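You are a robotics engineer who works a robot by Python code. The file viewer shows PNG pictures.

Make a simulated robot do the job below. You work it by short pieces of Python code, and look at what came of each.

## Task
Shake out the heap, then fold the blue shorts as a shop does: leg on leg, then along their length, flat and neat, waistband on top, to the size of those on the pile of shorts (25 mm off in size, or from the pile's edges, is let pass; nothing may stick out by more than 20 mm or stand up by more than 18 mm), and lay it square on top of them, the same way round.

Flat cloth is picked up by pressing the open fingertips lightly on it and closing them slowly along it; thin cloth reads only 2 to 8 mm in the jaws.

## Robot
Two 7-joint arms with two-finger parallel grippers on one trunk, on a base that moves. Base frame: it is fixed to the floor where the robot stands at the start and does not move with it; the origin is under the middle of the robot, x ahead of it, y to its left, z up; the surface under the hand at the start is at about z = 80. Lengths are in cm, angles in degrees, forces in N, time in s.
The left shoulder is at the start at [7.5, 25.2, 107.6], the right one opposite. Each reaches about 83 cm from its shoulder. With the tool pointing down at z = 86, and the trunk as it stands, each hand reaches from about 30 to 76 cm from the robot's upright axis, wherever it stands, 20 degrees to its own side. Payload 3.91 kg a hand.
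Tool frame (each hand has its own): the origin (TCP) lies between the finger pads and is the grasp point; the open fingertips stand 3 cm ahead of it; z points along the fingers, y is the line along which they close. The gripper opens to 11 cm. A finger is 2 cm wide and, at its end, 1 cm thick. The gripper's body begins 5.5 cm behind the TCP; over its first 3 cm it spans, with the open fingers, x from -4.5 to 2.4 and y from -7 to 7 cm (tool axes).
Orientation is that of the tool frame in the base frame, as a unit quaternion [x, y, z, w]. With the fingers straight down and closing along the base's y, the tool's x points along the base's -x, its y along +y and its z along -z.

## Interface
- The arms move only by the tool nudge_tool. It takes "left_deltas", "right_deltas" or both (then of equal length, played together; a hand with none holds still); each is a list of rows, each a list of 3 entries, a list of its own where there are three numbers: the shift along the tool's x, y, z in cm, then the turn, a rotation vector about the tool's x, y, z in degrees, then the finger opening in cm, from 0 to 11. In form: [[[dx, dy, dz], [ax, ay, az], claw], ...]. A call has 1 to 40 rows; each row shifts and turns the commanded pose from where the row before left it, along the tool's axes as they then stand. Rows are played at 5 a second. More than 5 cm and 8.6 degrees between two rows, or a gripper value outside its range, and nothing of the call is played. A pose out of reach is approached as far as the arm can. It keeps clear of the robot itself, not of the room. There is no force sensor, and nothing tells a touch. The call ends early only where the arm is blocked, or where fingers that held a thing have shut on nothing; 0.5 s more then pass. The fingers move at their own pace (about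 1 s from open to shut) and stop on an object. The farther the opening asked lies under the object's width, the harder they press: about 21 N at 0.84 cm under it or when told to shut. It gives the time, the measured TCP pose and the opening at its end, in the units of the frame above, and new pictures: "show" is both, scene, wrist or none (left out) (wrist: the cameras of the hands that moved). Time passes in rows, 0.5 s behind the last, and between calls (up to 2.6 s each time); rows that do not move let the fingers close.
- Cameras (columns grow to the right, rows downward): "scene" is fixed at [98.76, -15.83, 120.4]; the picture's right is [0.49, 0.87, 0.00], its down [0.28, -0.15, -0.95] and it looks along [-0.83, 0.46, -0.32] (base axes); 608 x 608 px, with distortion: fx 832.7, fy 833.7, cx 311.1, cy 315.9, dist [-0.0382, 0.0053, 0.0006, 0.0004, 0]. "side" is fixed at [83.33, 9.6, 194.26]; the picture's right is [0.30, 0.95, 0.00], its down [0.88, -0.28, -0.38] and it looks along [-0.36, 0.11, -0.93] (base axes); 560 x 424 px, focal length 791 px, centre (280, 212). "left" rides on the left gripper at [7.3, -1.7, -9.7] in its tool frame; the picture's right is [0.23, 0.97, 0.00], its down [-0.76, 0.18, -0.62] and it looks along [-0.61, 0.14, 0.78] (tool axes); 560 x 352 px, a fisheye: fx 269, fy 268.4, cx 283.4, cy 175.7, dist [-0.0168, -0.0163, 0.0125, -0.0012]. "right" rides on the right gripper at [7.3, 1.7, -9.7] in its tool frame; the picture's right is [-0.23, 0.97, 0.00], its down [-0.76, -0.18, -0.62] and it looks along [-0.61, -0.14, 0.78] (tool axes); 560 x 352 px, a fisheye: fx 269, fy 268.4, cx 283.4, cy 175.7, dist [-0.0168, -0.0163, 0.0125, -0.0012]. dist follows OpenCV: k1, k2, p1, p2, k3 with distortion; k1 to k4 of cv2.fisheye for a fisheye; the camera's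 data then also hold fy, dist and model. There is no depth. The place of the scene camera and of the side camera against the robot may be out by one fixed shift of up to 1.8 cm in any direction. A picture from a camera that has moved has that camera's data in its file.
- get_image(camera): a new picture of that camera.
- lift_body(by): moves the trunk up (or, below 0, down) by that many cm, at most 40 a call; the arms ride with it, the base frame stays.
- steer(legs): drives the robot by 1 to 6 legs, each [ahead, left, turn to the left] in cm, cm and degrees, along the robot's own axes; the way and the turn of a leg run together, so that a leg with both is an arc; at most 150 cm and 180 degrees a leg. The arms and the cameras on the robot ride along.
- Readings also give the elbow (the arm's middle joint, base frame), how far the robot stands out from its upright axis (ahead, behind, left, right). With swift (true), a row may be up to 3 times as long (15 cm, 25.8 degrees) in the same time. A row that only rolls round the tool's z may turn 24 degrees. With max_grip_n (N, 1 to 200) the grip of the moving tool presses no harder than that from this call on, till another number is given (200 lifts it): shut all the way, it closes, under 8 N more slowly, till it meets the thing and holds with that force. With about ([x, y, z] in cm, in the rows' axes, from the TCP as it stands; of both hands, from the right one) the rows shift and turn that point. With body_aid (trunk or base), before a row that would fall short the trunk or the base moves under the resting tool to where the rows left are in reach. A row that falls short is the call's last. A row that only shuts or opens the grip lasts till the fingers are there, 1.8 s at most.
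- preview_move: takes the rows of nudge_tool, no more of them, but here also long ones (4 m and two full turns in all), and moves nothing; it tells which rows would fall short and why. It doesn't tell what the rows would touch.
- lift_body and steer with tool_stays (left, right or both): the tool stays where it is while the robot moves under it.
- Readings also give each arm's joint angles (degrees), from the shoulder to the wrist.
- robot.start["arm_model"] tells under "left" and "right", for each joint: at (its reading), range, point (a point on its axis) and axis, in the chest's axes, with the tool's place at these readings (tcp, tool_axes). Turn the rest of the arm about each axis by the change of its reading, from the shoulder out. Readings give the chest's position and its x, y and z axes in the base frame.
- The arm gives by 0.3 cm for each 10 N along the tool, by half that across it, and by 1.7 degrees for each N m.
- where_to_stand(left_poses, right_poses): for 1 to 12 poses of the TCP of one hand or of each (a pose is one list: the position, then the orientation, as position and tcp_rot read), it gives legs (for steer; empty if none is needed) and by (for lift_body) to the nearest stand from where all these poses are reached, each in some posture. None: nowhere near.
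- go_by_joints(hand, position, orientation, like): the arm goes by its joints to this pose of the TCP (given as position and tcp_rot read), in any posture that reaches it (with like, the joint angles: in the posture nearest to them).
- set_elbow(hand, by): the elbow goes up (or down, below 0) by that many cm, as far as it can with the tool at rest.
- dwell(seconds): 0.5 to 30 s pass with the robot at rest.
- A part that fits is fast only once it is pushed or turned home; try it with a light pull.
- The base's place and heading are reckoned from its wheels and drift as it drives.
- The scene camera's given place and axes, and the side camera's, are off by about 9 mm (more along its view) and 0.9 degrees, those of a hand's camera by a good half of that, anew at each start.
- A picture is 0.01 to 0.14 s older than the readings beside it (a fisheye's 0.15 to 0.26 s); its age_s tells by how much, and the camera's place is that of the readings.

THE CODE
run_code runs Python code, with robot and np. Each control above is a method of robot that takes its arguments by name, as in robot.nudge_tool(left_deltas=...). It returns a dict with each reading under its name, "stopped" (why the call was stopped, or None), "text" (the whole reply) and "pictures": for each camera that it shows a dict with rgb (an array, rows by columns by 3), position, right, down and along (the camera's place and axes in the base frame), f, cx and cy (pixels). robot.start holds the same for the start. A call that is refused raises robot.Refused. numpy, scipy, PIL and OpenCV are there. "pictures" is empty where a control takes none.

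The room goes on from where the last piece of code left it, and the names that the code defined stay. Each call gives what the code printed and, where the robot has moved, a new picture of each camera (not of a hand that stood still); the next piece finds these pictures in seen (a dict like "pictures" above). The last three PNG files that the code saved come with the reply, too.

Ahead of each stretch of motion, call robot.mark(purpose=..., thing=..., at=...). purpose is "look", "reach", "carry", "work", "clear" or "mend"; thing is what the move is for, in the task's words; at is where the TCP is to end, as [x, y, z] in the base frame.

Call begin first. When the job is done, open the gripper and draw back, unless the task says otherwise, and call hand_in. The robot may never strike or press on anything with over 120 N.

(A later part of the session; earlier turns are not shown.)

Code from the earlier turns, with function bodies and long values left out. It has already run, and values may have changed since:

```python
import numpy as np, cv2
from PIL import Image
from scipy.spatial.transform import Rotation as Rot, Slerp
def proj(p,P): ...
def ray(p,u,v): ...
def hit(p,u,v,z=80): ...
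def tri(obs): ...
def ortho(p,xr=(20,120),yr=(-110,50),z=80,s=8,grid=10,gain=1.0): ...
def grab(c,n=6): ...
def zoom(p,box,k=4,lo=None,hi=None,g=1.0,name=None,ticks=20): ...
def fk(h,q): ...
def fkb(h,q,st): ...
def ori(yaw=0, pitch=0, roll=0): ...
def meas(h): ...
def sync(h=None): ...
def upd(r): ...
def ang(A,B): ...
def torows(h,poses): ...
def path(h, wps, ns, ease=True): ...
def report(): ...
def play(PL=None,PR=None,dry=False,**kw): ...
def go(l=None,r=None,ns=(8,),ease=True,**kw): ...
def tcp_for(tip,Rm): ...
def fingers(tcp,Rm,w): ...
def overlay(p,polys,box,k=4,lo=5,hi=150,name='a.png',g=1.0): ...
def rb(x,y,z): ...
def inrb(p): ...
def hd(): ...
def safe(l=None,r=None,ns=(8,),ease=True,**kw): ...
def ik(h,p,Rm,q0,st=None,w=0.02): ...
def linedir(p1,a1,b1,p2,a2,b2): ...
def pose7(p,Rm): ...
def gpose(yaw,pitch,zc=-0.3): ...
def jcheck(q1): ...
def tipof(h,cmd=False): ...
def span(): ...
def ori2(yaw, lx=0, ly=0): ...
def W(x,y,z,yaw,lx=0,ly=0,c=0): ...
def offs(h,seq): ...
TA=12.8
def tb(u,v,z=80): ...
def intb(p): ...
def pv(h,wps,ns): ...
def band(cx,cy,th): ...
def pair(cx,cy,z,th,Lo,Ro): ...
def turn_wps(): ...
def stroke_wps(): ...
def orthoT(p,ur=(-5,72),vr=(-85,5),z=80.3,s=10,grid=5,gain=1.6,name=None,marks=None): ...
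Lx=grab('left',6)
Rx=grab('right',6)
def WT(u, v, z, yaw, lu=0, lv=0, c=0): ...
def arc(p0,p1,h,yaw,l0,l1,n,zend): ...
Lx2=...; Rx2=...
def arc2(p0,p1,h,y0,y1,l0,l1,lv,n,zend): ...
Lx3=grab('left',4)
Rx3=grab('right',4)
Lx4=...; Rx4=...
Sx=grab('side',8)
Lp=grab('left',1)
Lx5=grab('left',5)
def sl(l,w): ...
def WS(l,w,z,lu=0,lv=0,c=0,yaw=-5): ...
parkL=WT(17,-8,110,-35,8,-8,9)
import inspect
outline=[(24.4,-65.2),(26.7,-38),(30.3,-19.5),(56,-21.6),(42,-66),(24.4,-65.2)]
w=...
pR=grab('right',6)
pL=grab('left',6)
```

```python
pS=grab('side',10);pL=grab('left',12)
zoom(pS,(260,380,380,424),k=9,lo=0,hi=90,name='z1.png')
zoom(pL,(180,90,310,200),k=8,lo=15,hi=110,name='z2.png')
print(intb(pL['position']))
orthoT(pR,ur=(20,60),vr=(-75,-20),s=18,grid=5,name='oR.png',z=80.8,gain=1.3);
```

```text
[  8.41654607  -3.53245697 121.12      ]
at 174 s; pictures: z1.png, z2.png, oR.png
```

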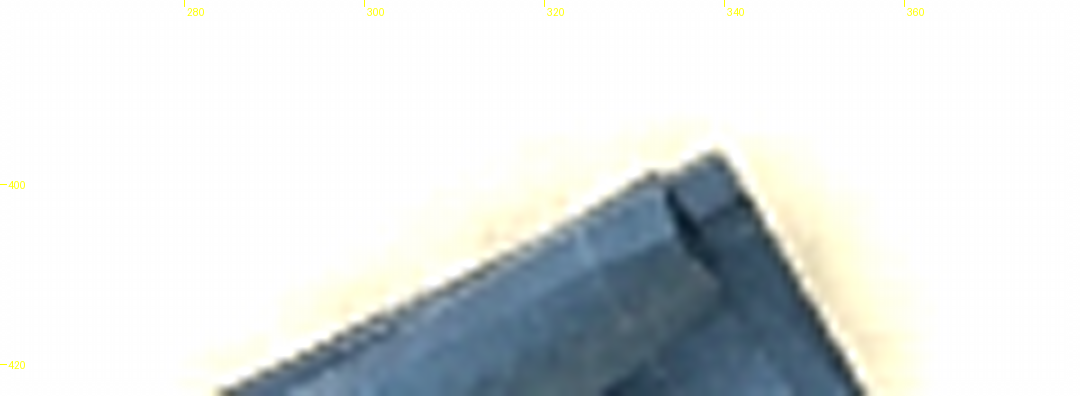

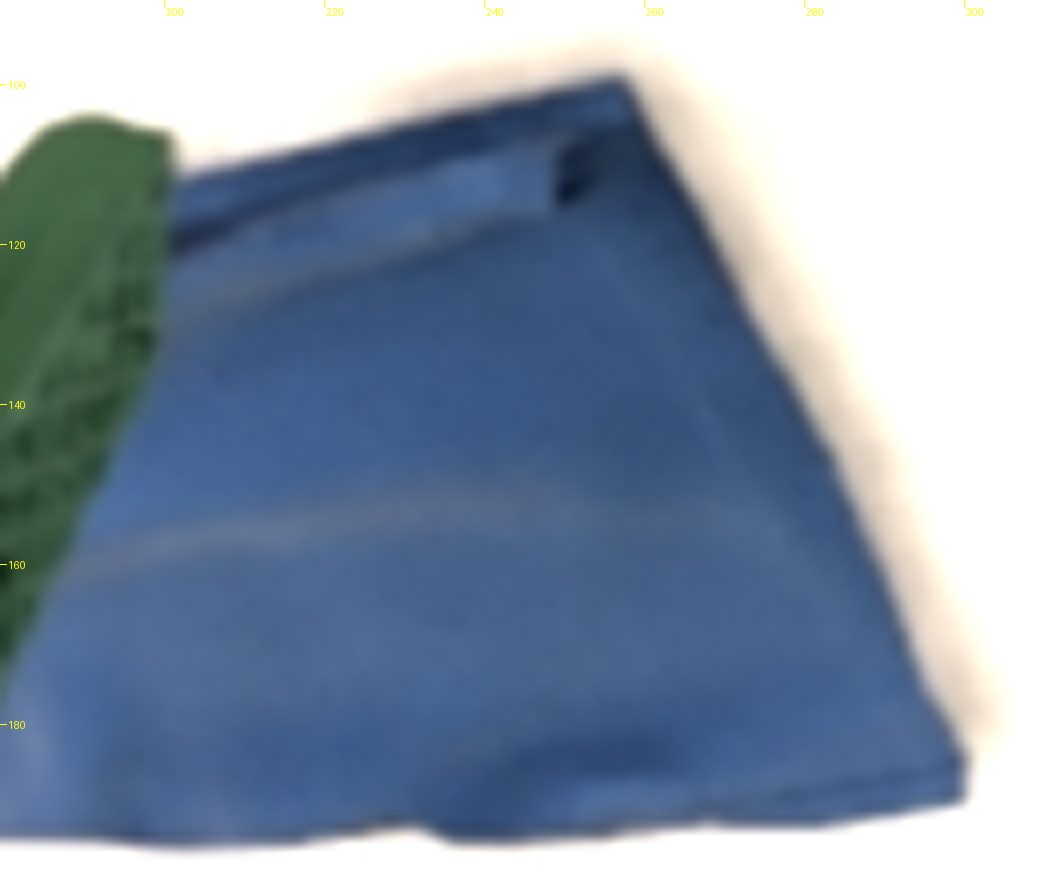

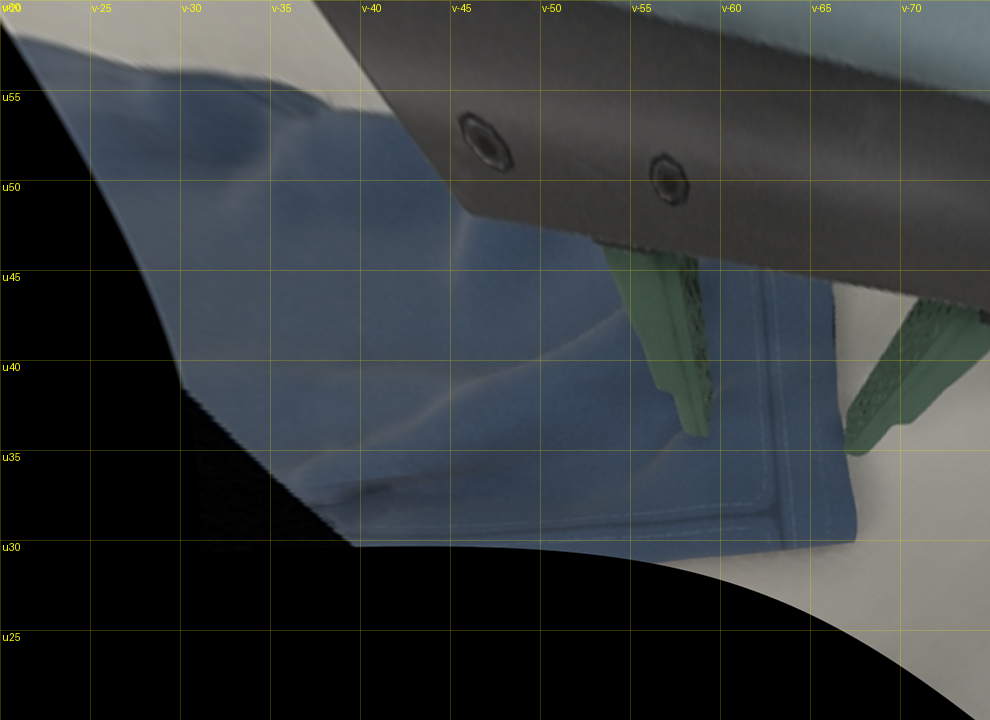

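```python
import os,glob
for k,v in list(globals().items()):
    if isinstance(v,dict) and 'rgb' in v and 'position' in v:
        print(k,v['rgb'].shape,np.round(intb(v['position']),1),np.round(v['along'],2))
print(sorted(glob.glob('*.png'),key=os.path.getmtime))
# height of the ridge
def T3(obs):
    q=tri(obs)
    return q
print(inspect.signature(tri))
print('lower corner',tri([(pS,339,396),(pL,257,98.5)]))
print('near strip corner',tri([(pS,332,398.7),(pL,249,107)]))
print('apex',tri([(pS,334,404),(pL,249,116)]))
```

```text
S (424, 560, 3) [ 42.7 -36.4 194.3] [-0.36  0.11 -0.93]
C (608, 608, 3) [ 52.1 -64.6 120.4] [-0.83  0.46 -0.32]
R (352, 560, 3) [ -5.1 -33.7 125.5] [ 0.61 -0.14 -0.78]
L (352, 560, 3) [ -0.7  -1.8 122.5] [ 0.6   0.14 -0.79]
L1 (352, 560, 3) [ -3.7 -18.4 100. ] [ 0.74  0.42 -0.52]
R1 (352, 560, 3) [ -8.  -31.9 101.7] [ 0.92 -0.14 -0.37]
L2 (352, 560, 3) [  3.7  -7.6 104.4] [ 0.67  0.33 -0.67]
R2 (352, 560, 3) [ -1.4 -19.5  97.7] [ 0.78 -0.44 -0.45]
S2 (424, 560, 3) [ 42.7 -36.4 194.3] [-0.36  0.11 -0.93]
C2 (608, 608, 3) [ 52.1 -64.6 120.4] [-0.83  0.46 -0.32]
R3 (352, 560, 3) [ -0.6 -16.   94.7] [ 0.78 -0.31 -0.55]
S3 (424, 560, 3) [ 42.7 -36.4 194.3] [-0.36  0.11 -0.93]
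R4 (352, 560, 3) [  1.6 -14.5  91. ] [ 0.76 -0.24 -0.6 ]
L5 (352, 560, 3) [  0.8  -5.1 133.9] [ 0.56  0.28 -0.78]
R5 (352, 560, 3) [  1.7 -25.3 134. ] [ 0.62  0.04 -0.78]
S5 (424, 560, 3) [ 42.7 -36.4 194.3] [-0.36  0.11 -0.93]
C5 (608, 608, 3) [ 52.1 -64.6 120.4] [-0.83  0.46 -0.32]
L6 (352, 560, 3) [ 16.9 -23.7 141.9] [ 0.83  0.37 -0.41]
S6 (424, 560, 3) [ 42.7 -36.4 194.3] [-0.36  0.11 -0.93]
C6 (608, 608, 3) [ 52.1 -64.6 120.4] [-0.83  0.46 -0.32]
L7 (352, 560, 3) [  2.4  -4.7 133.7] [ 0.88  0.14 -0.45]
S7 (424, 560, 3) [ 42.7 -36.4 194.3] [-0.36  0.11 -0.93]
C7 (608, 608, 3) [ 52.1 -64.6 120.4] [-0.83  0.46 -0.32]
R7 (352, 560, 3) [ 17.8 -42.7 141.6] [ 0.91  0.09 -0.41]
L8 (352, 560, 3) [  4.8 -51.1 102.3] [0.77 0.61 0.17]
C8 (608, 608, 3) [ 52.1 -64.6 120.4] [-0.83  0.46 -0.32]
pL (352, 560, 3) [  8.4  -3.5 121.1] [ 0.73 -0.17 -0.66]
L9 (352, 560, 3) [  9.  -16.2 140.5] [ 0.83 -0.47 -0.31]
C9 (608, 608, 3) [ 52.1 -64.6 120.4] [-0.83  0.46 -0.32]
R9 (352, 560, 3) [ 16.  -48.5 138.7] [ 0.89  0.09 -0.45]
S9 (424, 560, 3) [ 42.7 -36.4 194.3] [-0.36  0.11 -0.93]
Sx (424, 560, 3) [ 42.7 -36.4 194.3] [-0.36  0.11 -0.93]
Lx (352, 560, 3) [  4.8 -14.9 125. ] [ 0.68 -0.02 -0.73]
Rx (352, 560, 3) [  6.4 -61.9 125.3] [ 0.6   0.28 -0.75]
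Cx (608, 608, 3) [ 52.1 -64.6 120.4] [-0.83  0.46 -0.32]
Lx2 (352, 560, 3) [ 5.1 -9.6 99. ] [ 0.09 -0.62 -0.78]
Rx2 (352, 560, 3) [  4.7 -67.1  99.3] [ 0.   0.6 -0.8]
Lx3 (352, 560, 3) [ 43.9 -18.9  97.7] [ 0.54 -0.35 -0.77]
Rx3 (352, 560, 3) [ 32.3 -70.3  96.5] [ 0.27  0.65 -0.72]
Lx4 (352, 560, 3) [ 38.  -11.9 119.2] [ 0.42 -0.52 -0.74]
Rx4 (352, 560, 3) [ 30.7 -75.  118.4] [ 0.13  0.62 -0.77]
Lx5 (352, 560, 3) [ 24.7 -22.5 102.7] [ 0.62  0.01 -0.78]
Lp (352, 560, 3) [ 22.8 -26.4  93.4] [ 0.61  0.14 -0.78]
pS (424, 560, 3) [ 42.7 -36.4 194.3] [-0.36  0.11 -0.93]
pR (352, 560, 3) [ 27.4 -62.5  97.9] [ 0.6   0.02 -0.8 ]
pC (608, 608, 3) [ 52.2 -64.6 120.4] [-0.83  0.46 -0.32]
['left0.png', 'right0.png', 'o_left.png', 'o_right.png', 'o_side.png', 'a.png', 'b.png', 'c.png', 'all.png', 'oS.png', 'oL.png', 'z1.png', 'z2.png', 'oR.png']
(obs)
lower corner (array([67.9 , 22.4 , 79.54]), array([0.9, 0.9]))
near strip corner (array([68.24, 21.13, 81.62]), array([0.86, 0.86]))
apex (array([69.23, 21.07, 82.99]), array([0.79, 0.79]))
at 174 s; pictures: none, as the robot has not moved
```

```python
a=Image.new('RGB',(1120,1056))
def br(p,hi=150):
    return Image.fromarray((np.clip(p.get('f32',p['rgb']).astype(float)/hi,0,1)**0.9*255).astype(np.uint8))
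for i,p in enumerate([Lx3,Lx4,Lx5,Lp,Rx3,Rx4]):
    a.paste(br(p),((i%2)*560,(i//2)*352))
a.save('a.png')
b=Image.new('RGB',(1120,704))
for i,p in enumerate([Lx,Rx,Lx2,Rx2]):
    b.paste(br(p),((i%2)*560,(i//2)*352))
b.save('b.png')
br(Sx,120).resize((1120,848),Image.BICUBIC).save('c.png')
```

```text
at 174 s; pictures: a.png, b.png, c.png
```

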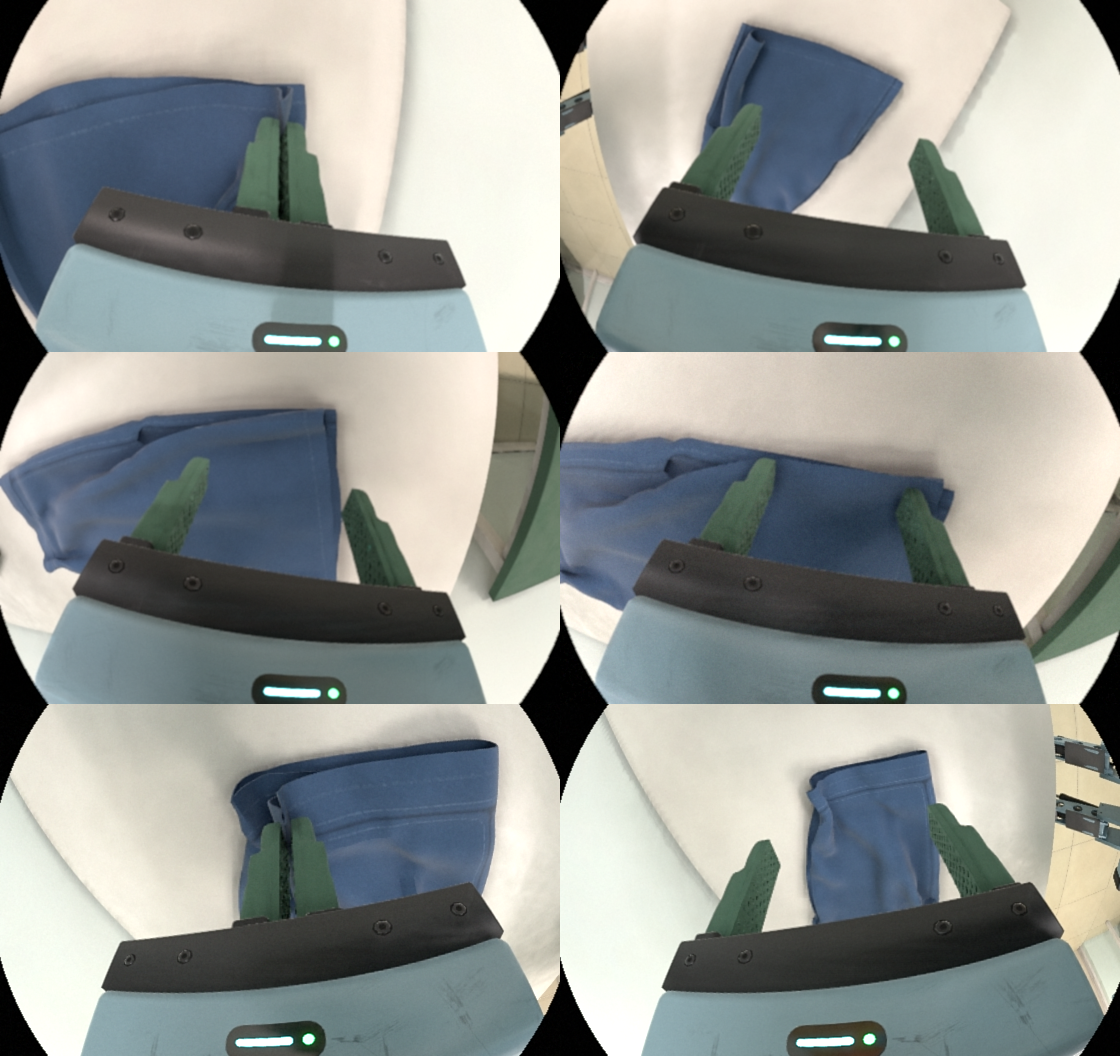

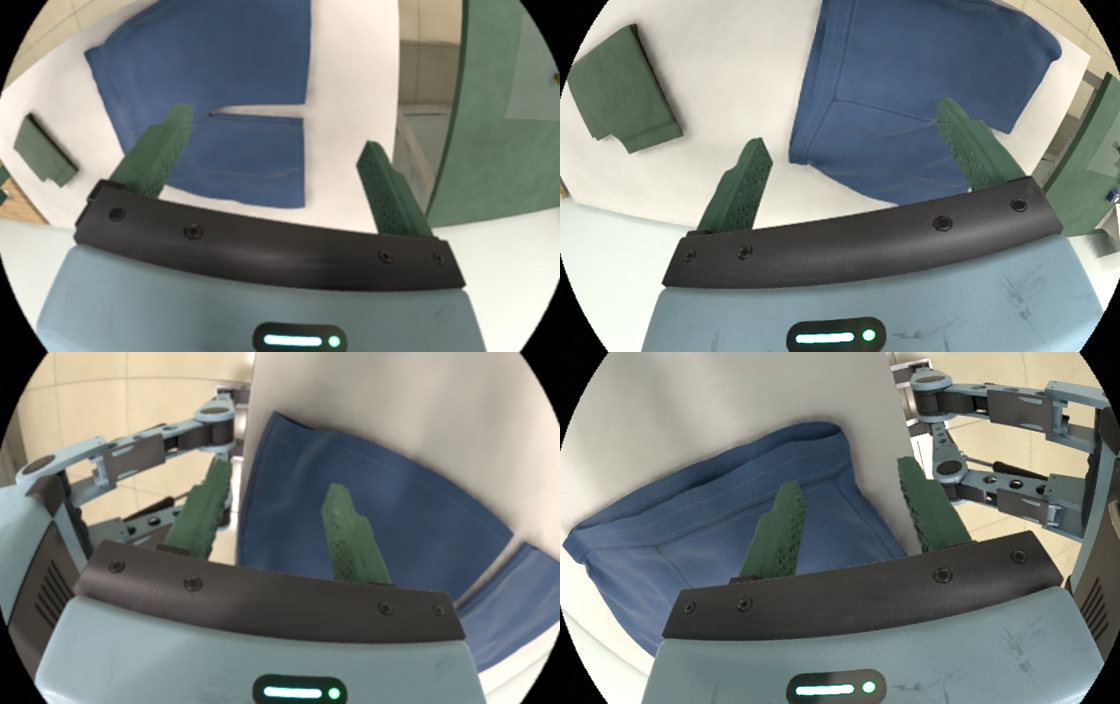

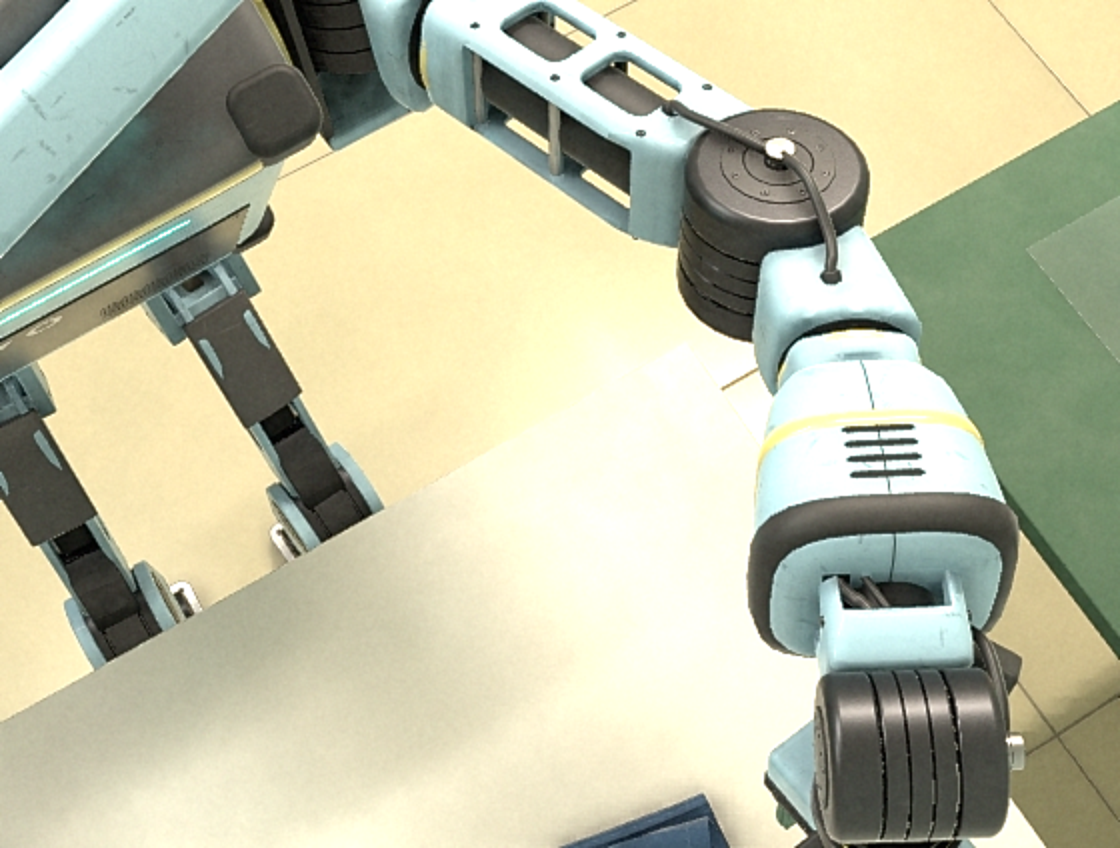

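```python
def WP(u,v,z,yaw,pitch,c,roll=0):
    # fingertip in the table frame; lean 'pitch' about the closing line
    Rm=Rot.from_euler('z',TA+yaw,degrees=True).as_matrix()@ori(0,pitch,roll);return (tcp_for(tb(u,v,z),Rm),Rm,c)
for yaw,pi in ((0,20),(0,32),(-15,25),(-25,20)):
    w=[WP(36.5,-28,87,yaw,pi,7.5),WP(35,-28,82.6,yaw,pi,7.5),WP(31,-28,81.8,yaw,pi,7.5),WP(26.5,-28,81.4,yaw,pi,7.5),WP(23,-25,87,yaw,pi,7.5)]
    print(yaw,pi);go(l=w,ns=(12,3,3,3,4),dry=True)
```

```text
0 20
left_deltas 25 max step 3.87 3.04
every row is in reach
0 32
left_deltas 25 max step 3.85 3.42
every row is in reach
-15 25
left_deltas 25 max step 3.84 2.06
every row is in reach
-25 20
left_deltas 25 max step 3.85 1.15
every row is in reach
at 174 s; pictures: scene, side
```

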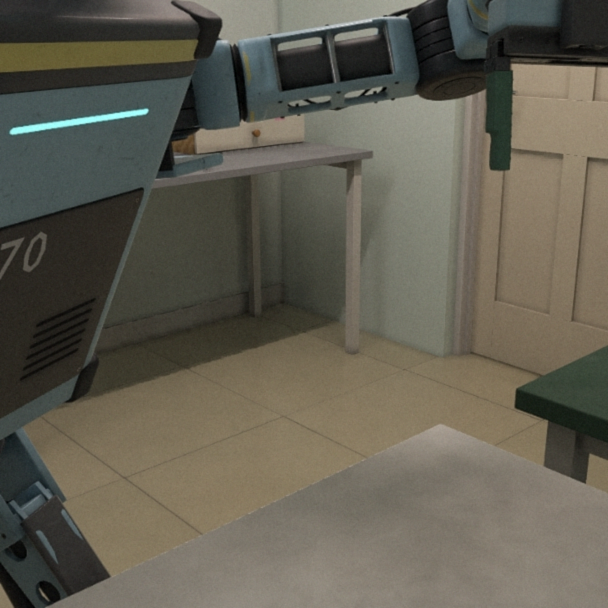

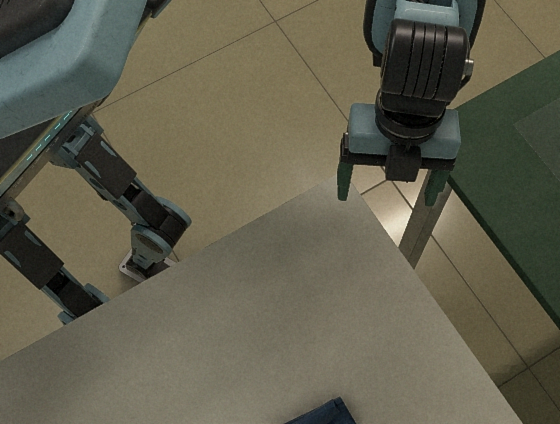

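```python
wl=WP(36.5,-28,87,0,15,7.5);wr=WT(39,-64.3,86.5,2,0,6,5.8)
robot.mark(purpose='reach',thing='inner leg edge and waistband of the blue shorts',at=[float(x) for x in wl[0]])
r=safe(l=[wl],r=[wr],ns=(12,))
pR=grab('right',6);pL=grab('left',6)
zoom(pR,(160,0,560,240),k=2.6,lo=10,hi=140,name='z1.png')
zoom(pL,(0,0,440,240),k=2.4,lo=10,hi=140,name='z2.png')
a=Image.new('RGB',(1440,720))
a.paste(orthoT(pL,ur=(20,60),vr=(-55,-15),s=18,z=80.8,gain=1.3),(0,0));a.paste(orthoT(pR,ur=(20,60),vr=(-75,-35),s=18,z=80.8,gain=1.3),(720,0));a.save('a.png')
```

```text
left_deltas 12 max step 3.93 2.96
right_deltas 12 max step 0.52 0.58
every row is in reach
left_deltas 12 max step 3.93 2.96
right_deltas 12 max step 0.52 0.58
left [74.71 16.2  89.91] err [ 0.07 -0.01  0.01] ang 0.1 grip 7.5 q [106.4, -15.9, -84.8, 42.3, 69.6, -76.0, 34.7] elb [40.11, 23.2, 109.7]
right [ 85.98 -18.83  89.48] err [ 0.03 -0.06 -0.  ] ang 0.4 grip 5.78 q [103.5, 75.2, -85.4, 93.5, 90.9, -78.5, 40.3] elb [66.6, -44.3, 112.4]
t 177.4 base [18.89, -9.77, 37.2] chest [22.15, -6.98, 115.47] stopped None
at 177 s; pictures: scene, right, left, side, z1.png, z2.png, a.png
```

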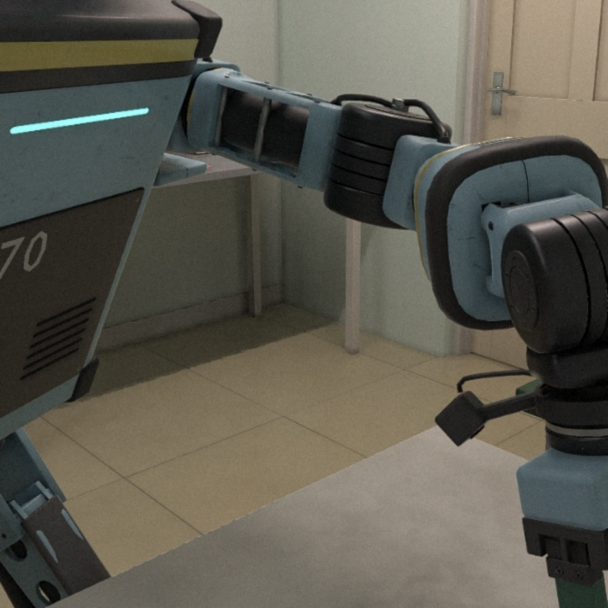

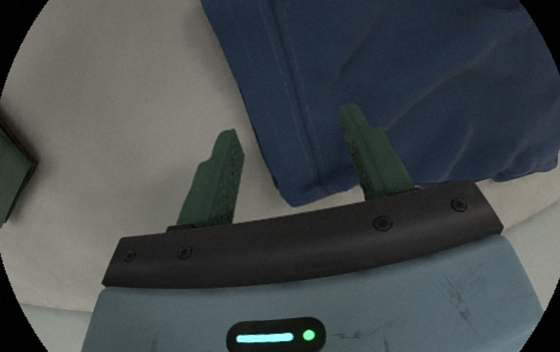

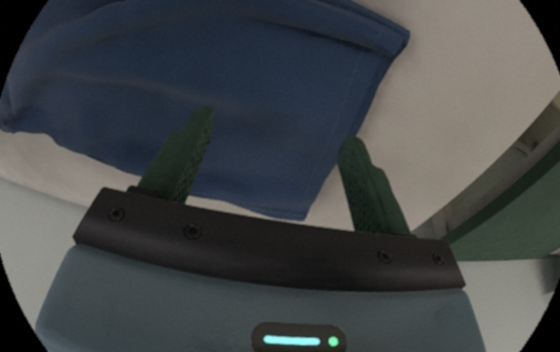

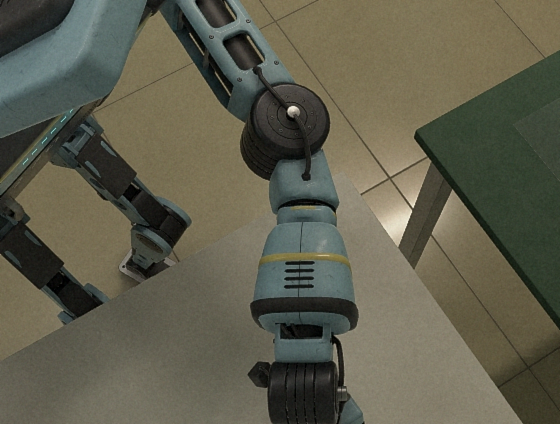

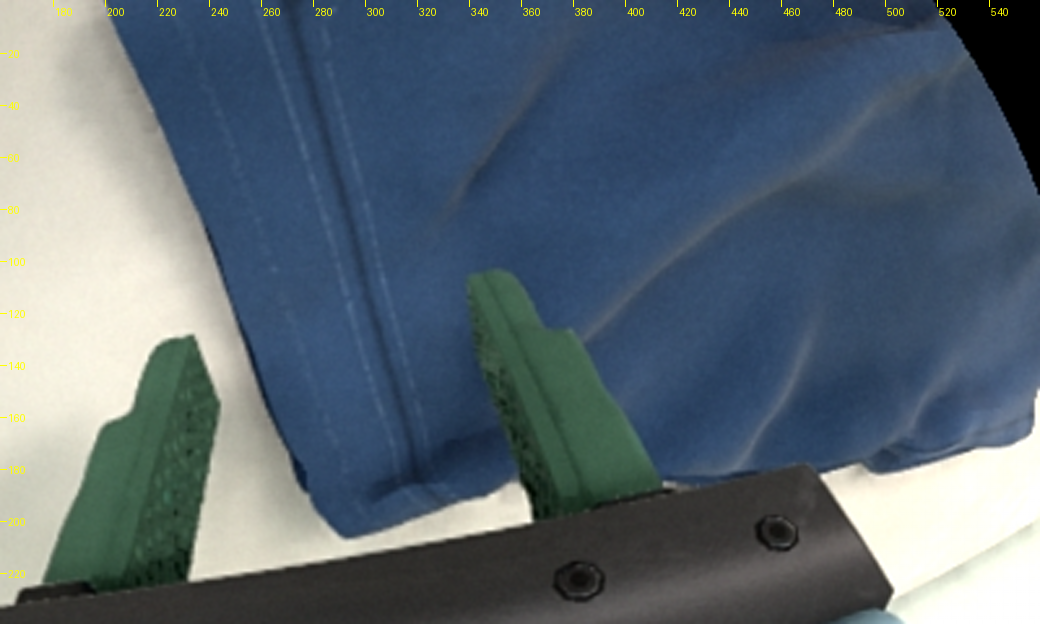

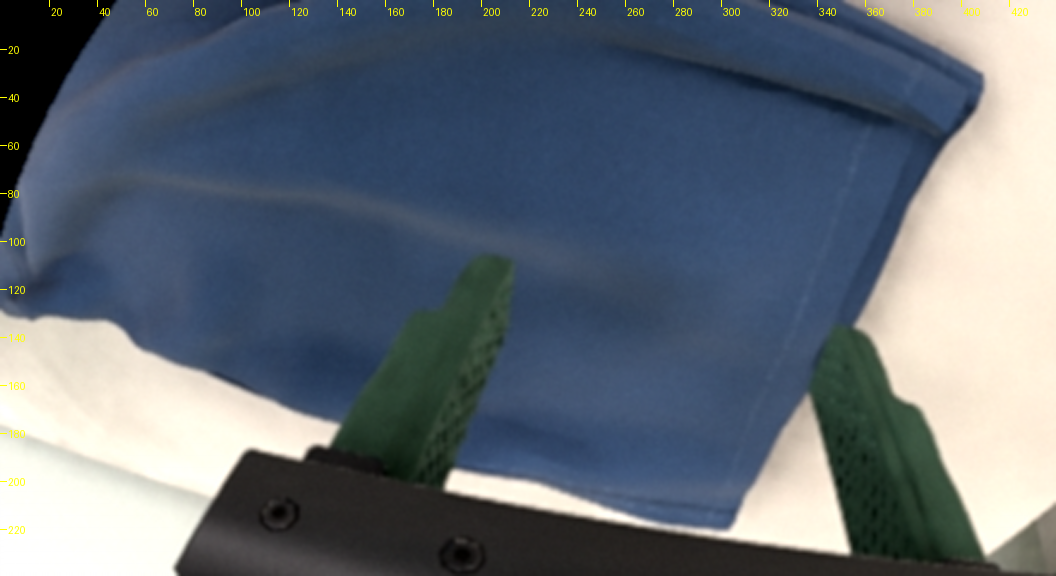

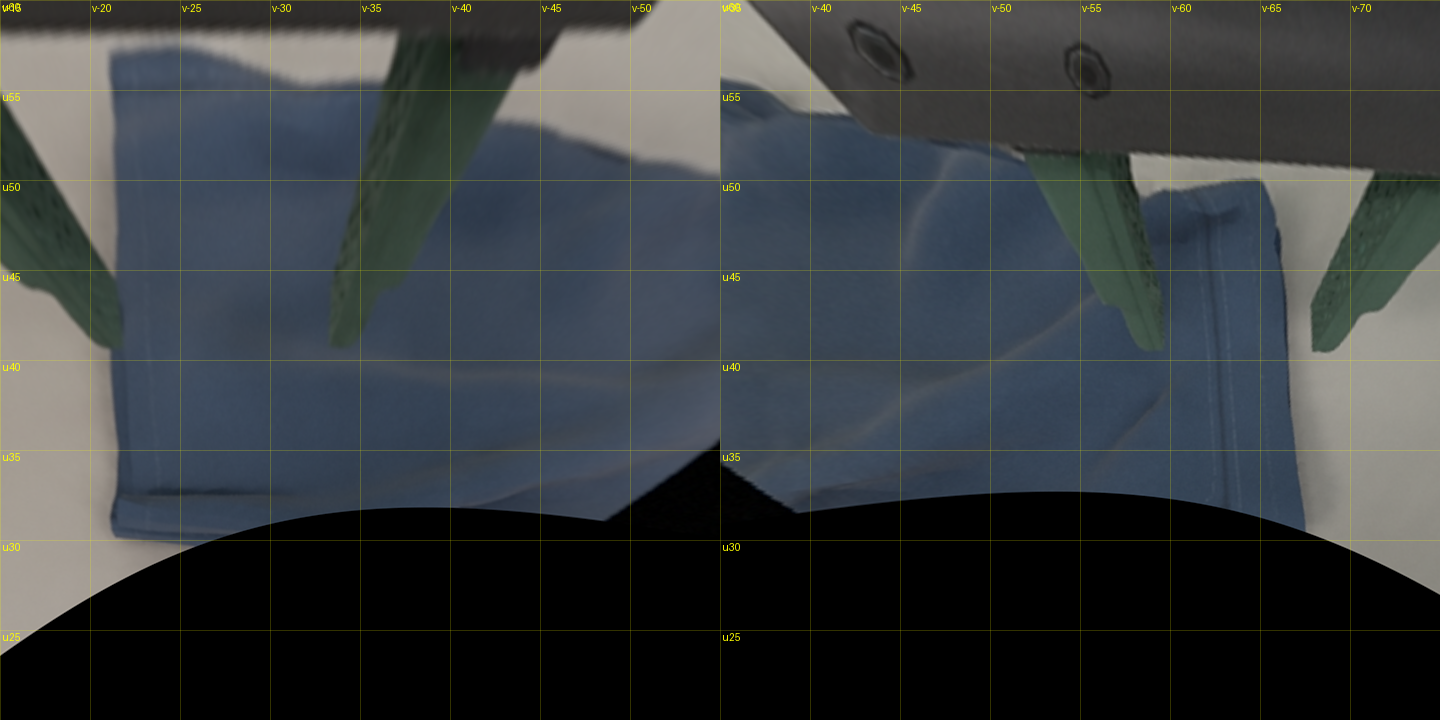

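```python
w=[WP(35.3,-28,82.8,0,15,7.5),WP(31.5,-28,81.9,0,15,7.5),WP(27.3,-28,81.5,0,15,7.5),WP(24,-26,88,-8,10,8),WP(23,-22,97,-20,4,9)]
robot.mark(purpose='work',thing='rolled inner leg edge of the blue shorts',at=[float(x) for x in w[-1][0]])
r=safe(l=w,ns=(3,3,3,3,4))
pR=grab('right',6);pL=grab('left',6)
zoom(pL,(0,0,440,240),k=2.4,lo=10,hi=140,name='z2.png')
orthoT(pL,ur=(20,62),vr=(-75,-12),s=16,z=80.6,gain=1.3,name='a.png');
```

```text
left_deltas 16 max step 3.03 3.35
every row is in reach
left_deltas 16 max step 3.03 3.35
left [ 60.76  19.24 100.06] err [ 0.07 -0.03  0.07] ang 0.3 grip 9.0 q [115.1, 8.5, -81.1, 84.2, 86.4, -95.1, 30.7] elb [33.68, 36.0, 114.51]
right [ 85.96 -18.85  89.47] err [ 0.01 -0.08 -0.01] ang 0.4 grip 5.78 q [103.6, 75.3, -85.4, 93.6, 90.9, -78.6, 40.3] elb [66.6, -44.3, 112.4]
t 181.1 base [18.89, -9.78, 37.2] chest [22.15, -6.97, 115.41] stopped None
at 181 s; pictures: scene, left, side, z2.png, a.png
```

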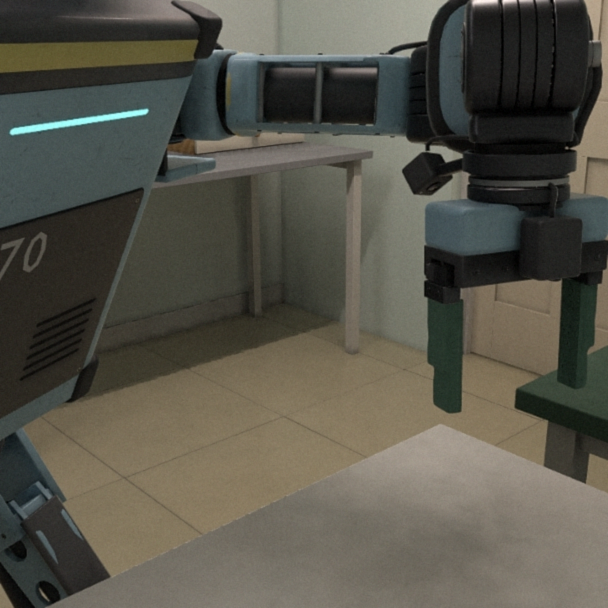

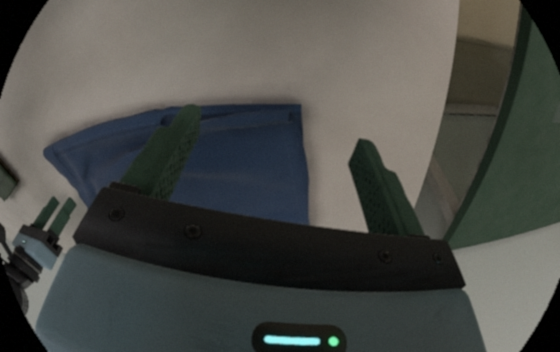

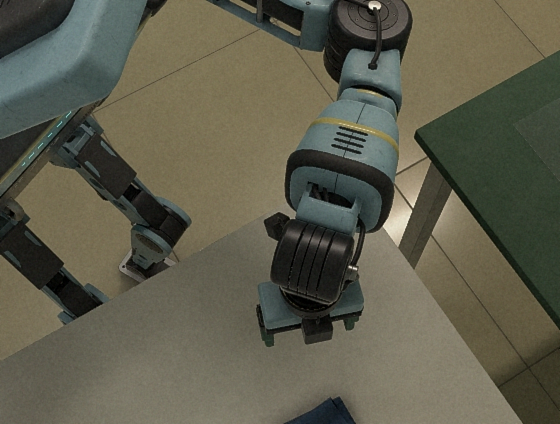

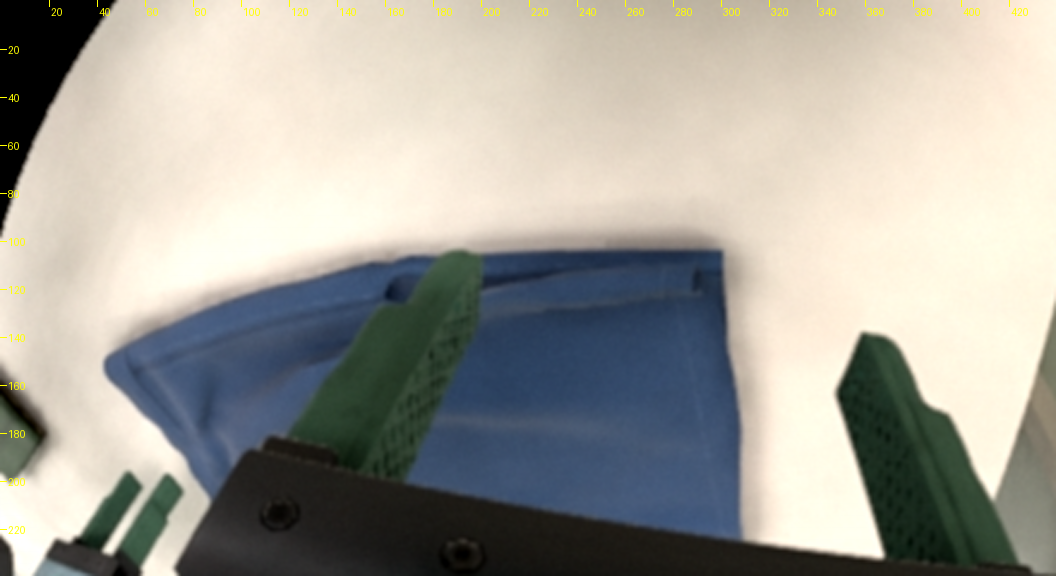

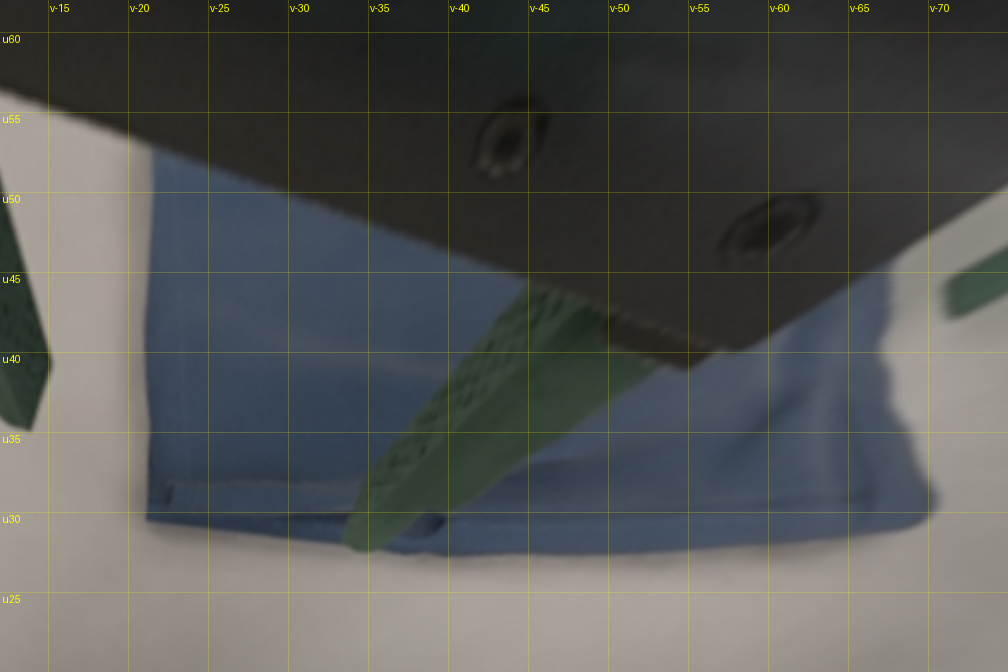

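```python
pS=grab('side',10);pL=grab('left',12)
zoom(pS,(280,380,380,424),k=10,lo=0,hi=80,name='z1.png',ticks=10)
zoom(pL,(200,90,320,150),k=9,lo=15,hi=110,name='z2.png',ticks=10)
print(intb(pL['position']))
```

```text
[ 14.81913268 -20.75903193 109.24      ]
at 181 s; pictures: z1.png, z2.png
```

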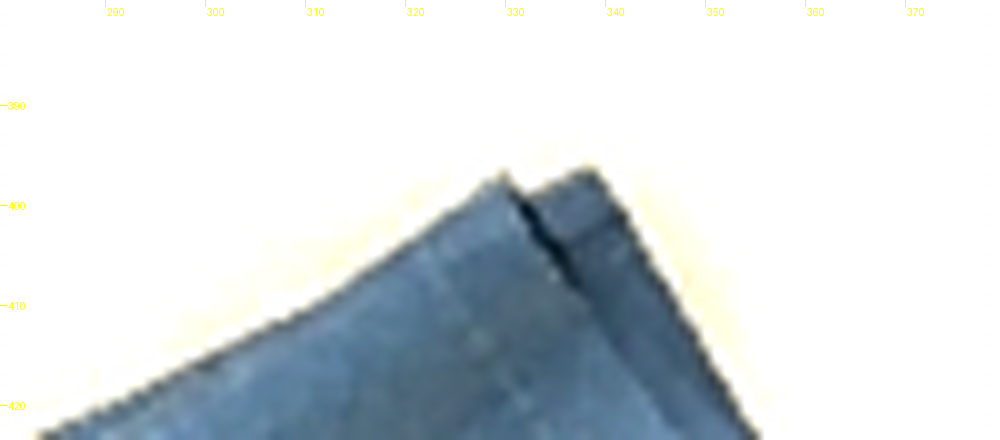

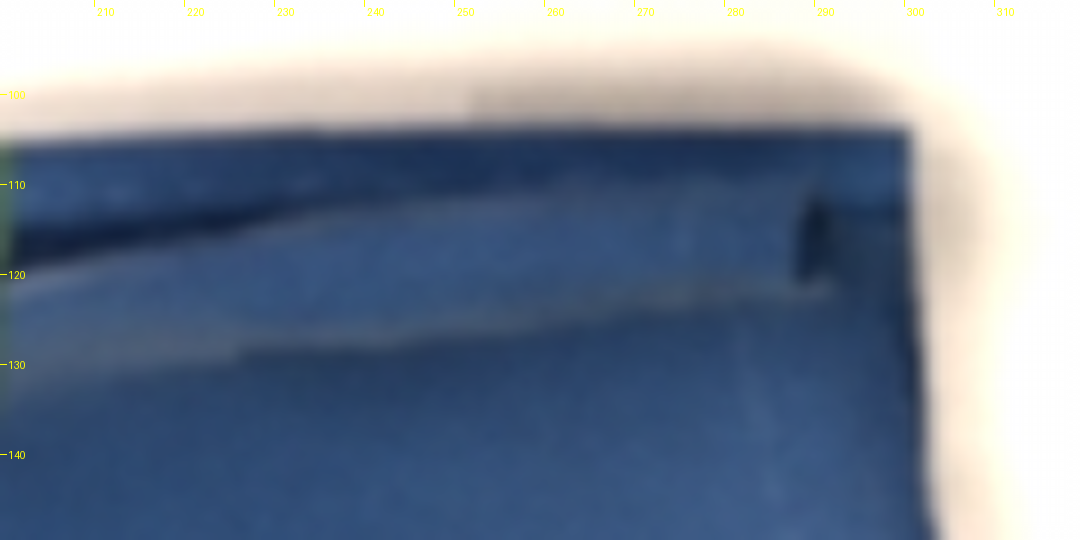

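```python
for n,a,b in (('lower',(338.5,396),(300.5,104)),('inner layer',(341.5,401),(301,113)),('near',(330,397),(289,110)),('top',(333,403),(289,121))):
    q,e=tri([(pS,*a),(pL,*b)]);print(n,np.round(intb(q),2),e)
```

```text
lower [ 30.82 -20.43  78.42] [0.73 0.73]
inner layer [ 31.72 -20.51  79.16] [0.69 0.69]
near [ 30.5  -21.85  80.45] [0.75 0.75]
top [ 31.52 -22.    81.31] [0.71 0.71]
at 181 s; pictures: none, as the robot has not moved
```

```python
def PIN(u,v,z,yaw,lean,c,lu=0,cc=None,side=1):
    # (u,v,z): inner face tip of the finger on the tool's +y side (side=1) or -y side (side=-1)
    Rm=WT(u,v,z,yaw,lu,lean)[1];mid=tb(u,v,z)-side*(c/2)*Rm[:,1]
    return (tcp_for(mid,Rm),Rm,c if cc is None else cc)
g0=PIN(39.5,-61.7,80.55,3,5.5,5.9)
robot.mark(purpose='reach',thing='waistband of the blue shorts',at=[float(x) for x in g0[0]])
r=safe(r=[PIN(39.5,-61.7,82,3,5.5,5.9),g0],ns=(3,3))
pR=grab('right',6)
zoom(pR,(180,40,440,220),k=4,lo=10,hi=140,name='z1.png');print(intb(tipof('right')))
```

```text
right_deltas 6 max step 1.99 0.37
every row is in reach
right_deltas 6 max step 1.99 0.37
left [ 60.64  19.25 100.02] err [-0.05 -0.02  0.03] ang 0.2 grip 9.0 q [115.0, 8.6, -81.2, 84.4, 86.2, -94.9, 30.9] elb [33.68, 36.0, 114.51]
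right [ 86.64 -18.91  83.61] err [-0.01  0.01  0.36] ang 0.4 grip 5.78 q [97.3, 72.0, -86.8, 88.4, 88.7, -71.8, 37.4] elb [67.31, -42.9, 110.49]
t 182.6 base [18.89, -9.78, 37.2] chest [22.04, -6.95, 115.45] stopped None
[ 39.65080261 -64.63614032  80.62219632]
at 183 s; pictures: scene, right, side, z1.png
```

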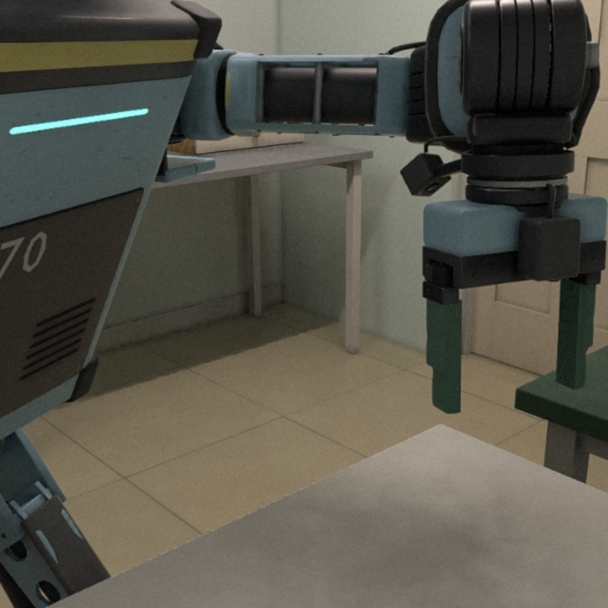

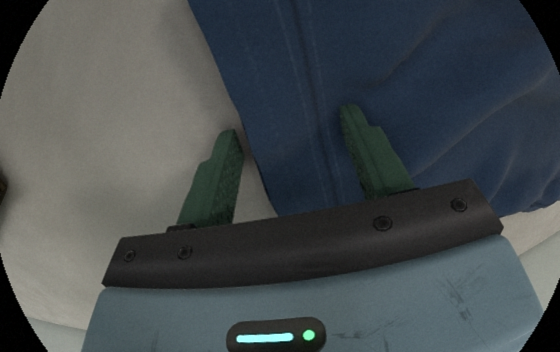

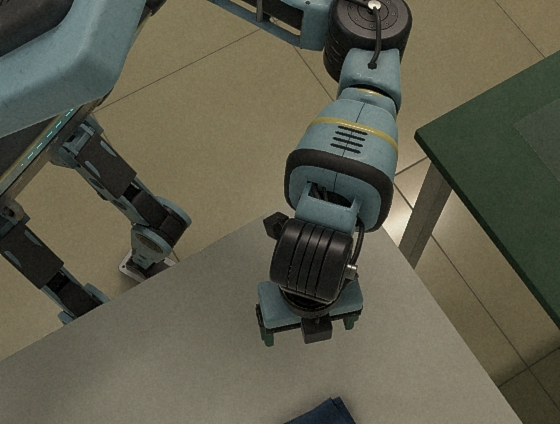

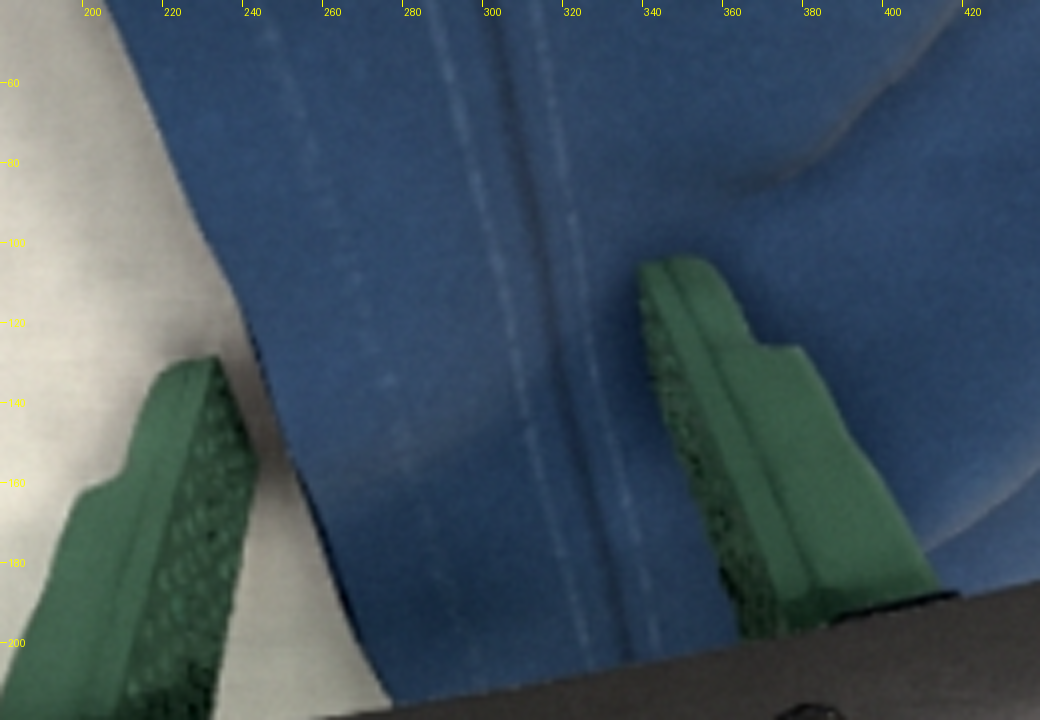

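```python
robot.mark(purpose='work',thing='waistband of the blue shorts (lengthwise fold)',at=[float(x) for x in WT(39.3,-58,88,2,0,12)[0]])
P=[]
for c in (5.1,4.3,3.5,2.8,2.1,1.5):
    lean=np.degrees(np.arcsin(0.66/(c+1)));P.append(PIN(39.5,-61.7,80.7,3,lean,c))
P.append(PIN(39.5,-61.7,80.75,3,15,1.3,cc=0));P.append(PIN(39.5,-61.7,80.75,3,15,1.3,cc=0))
p=play(None,P,dry=True)
if 'every row is in reach' in p['text']:
    r=play(None,P)
    print(r['text'][:300])
pR=grab('right',6)
zoom(pR,(180,40,440,220),k=4,lo=10,hi=140,name='z1.png');print(intb(tipof('right')))
```

```text
right_deltas 8 max step 0.4 3.02
every row is in reach
right_deltas 8 max step 0.4 3.02
left [60.7  19.27 99.99] err [ 0.01  0.   -0.  ] ang 0.2 grip 9.0 q [115.1, 8.6, -81.2, 84.4, 86.2, -95.0, 31.0] elb [33.68, 36.0, 114.51]
right [ 86.25 -17.23  83.69] err [ 0.12 -0.05  0.21] ang 0.4 grip 1.12 q [94.4, 73.3, -84.1, 87.9, 97.2, -65.5, 32.1] elb [66.8, -43.69, 110.3]
t 184.6 base [18.89, -9.77, 37.2] chest [22.12, -6.97, 115.42] stopped None
t: 184.6
left_position: [60.7, 19.27, 99.99]
left_tcp_rot: [0.063, 0.997, -0.003, 0.036]
left_gripper_width: 9.0
left_joint angles: [115.1, 8.6, -81.2, 84.4, 86.2, -95.0, 31.0]
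left_elbow: [33.68, 36.0, 114.51]
right_position: [86.25, -17.23, 83.69]
right_tcp_rot: [-0.135, 0.982, 0.133, -0.01]
right
[ 39.64651342 -62.38875231  80.79669794]
at 185 s; pictures: scene, right, side, z1.png
```

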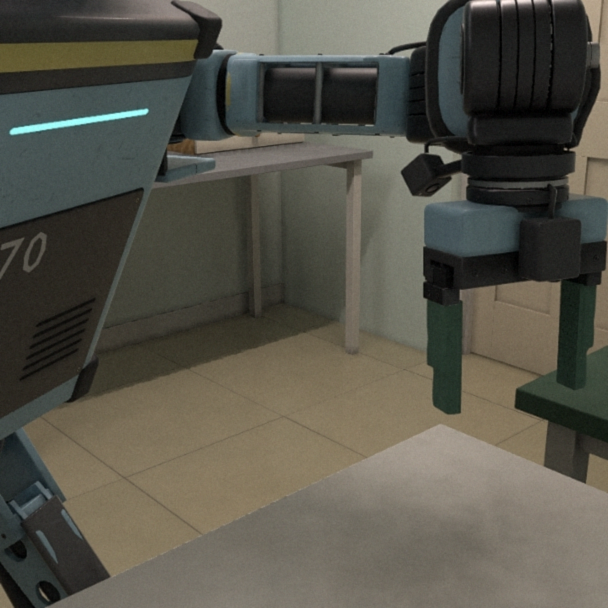

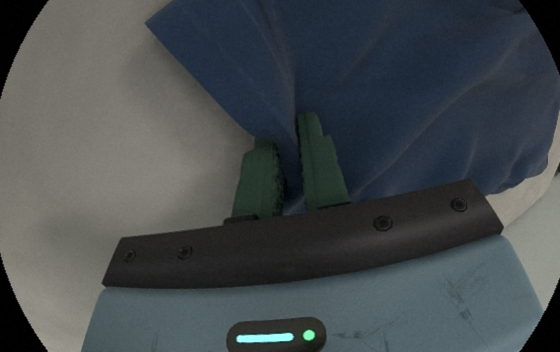

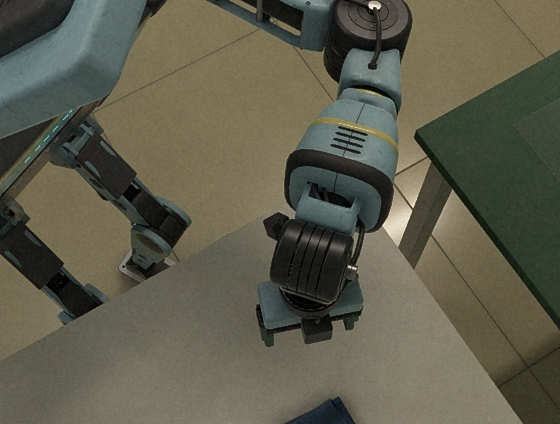

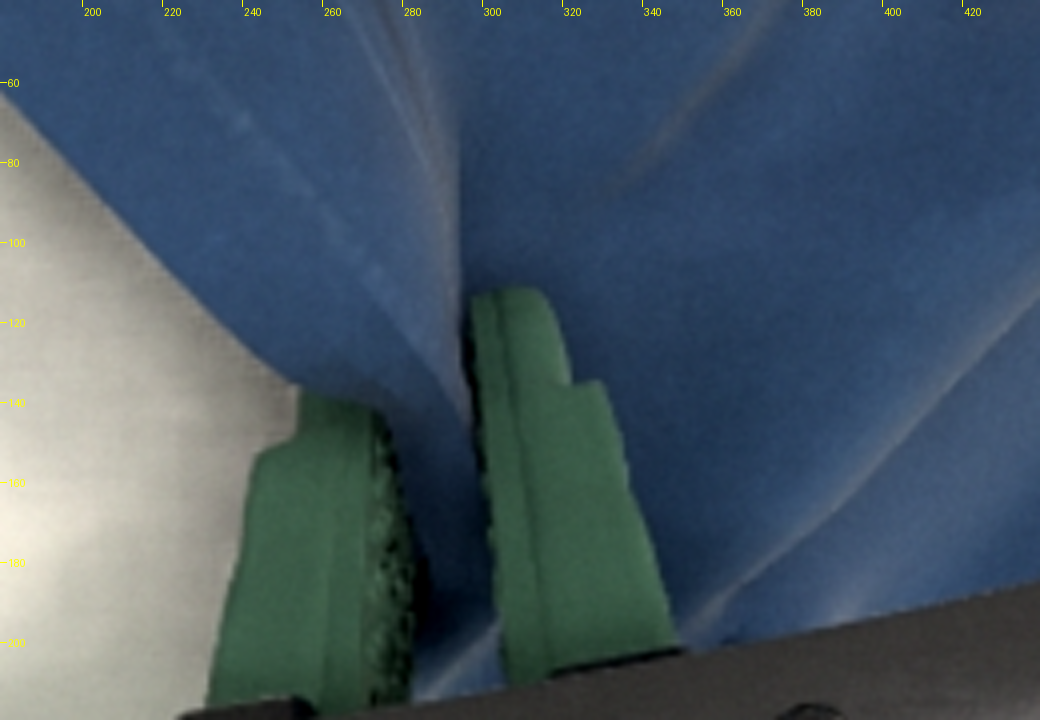

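```python
for lu,lv in ((8,12),(12,12),(16,10),(20,15)):
    w=[WT(39.5,-58.5,88,3,0,12),WT(39.3,-50,95,2,lu*.2,10),WT(39,-41,98,1,lu*.45,10),WT(38.7,-32,94.5,0,lu*.7,lv*.9),WT(38.4,-24.5,88,-1,lu*.9,lv),WT(38.2,-20.3,83.3,-1,lu,lv),WT(38.2,-15,83.3,-1,lu,lv)]
    print(lu,lv);go(l=[parkL]*7,r=w,ns=(4,4,4,4,4,4,2),dry=True)
```

```text
8 12
left_deltas 26 max step 6.82 4.2
right_deltas 26 max step 2.99 0.75
every row is in reach
12 12
left_deltas 26 max step 6.82 4.2
right_deltas 26 max step 2.99 0.8
every row is in reach
16 10
left_deltas 26 max step 6.82 4.2
right_deltas 26 max step 2.99 1.03
every row is in reach
20 15
left_deltas 26 max step 6.82 4.2
right_deltas 26 max step 2.99 1.54
every row is in reach
at 185 s; pictures: scene, side
```

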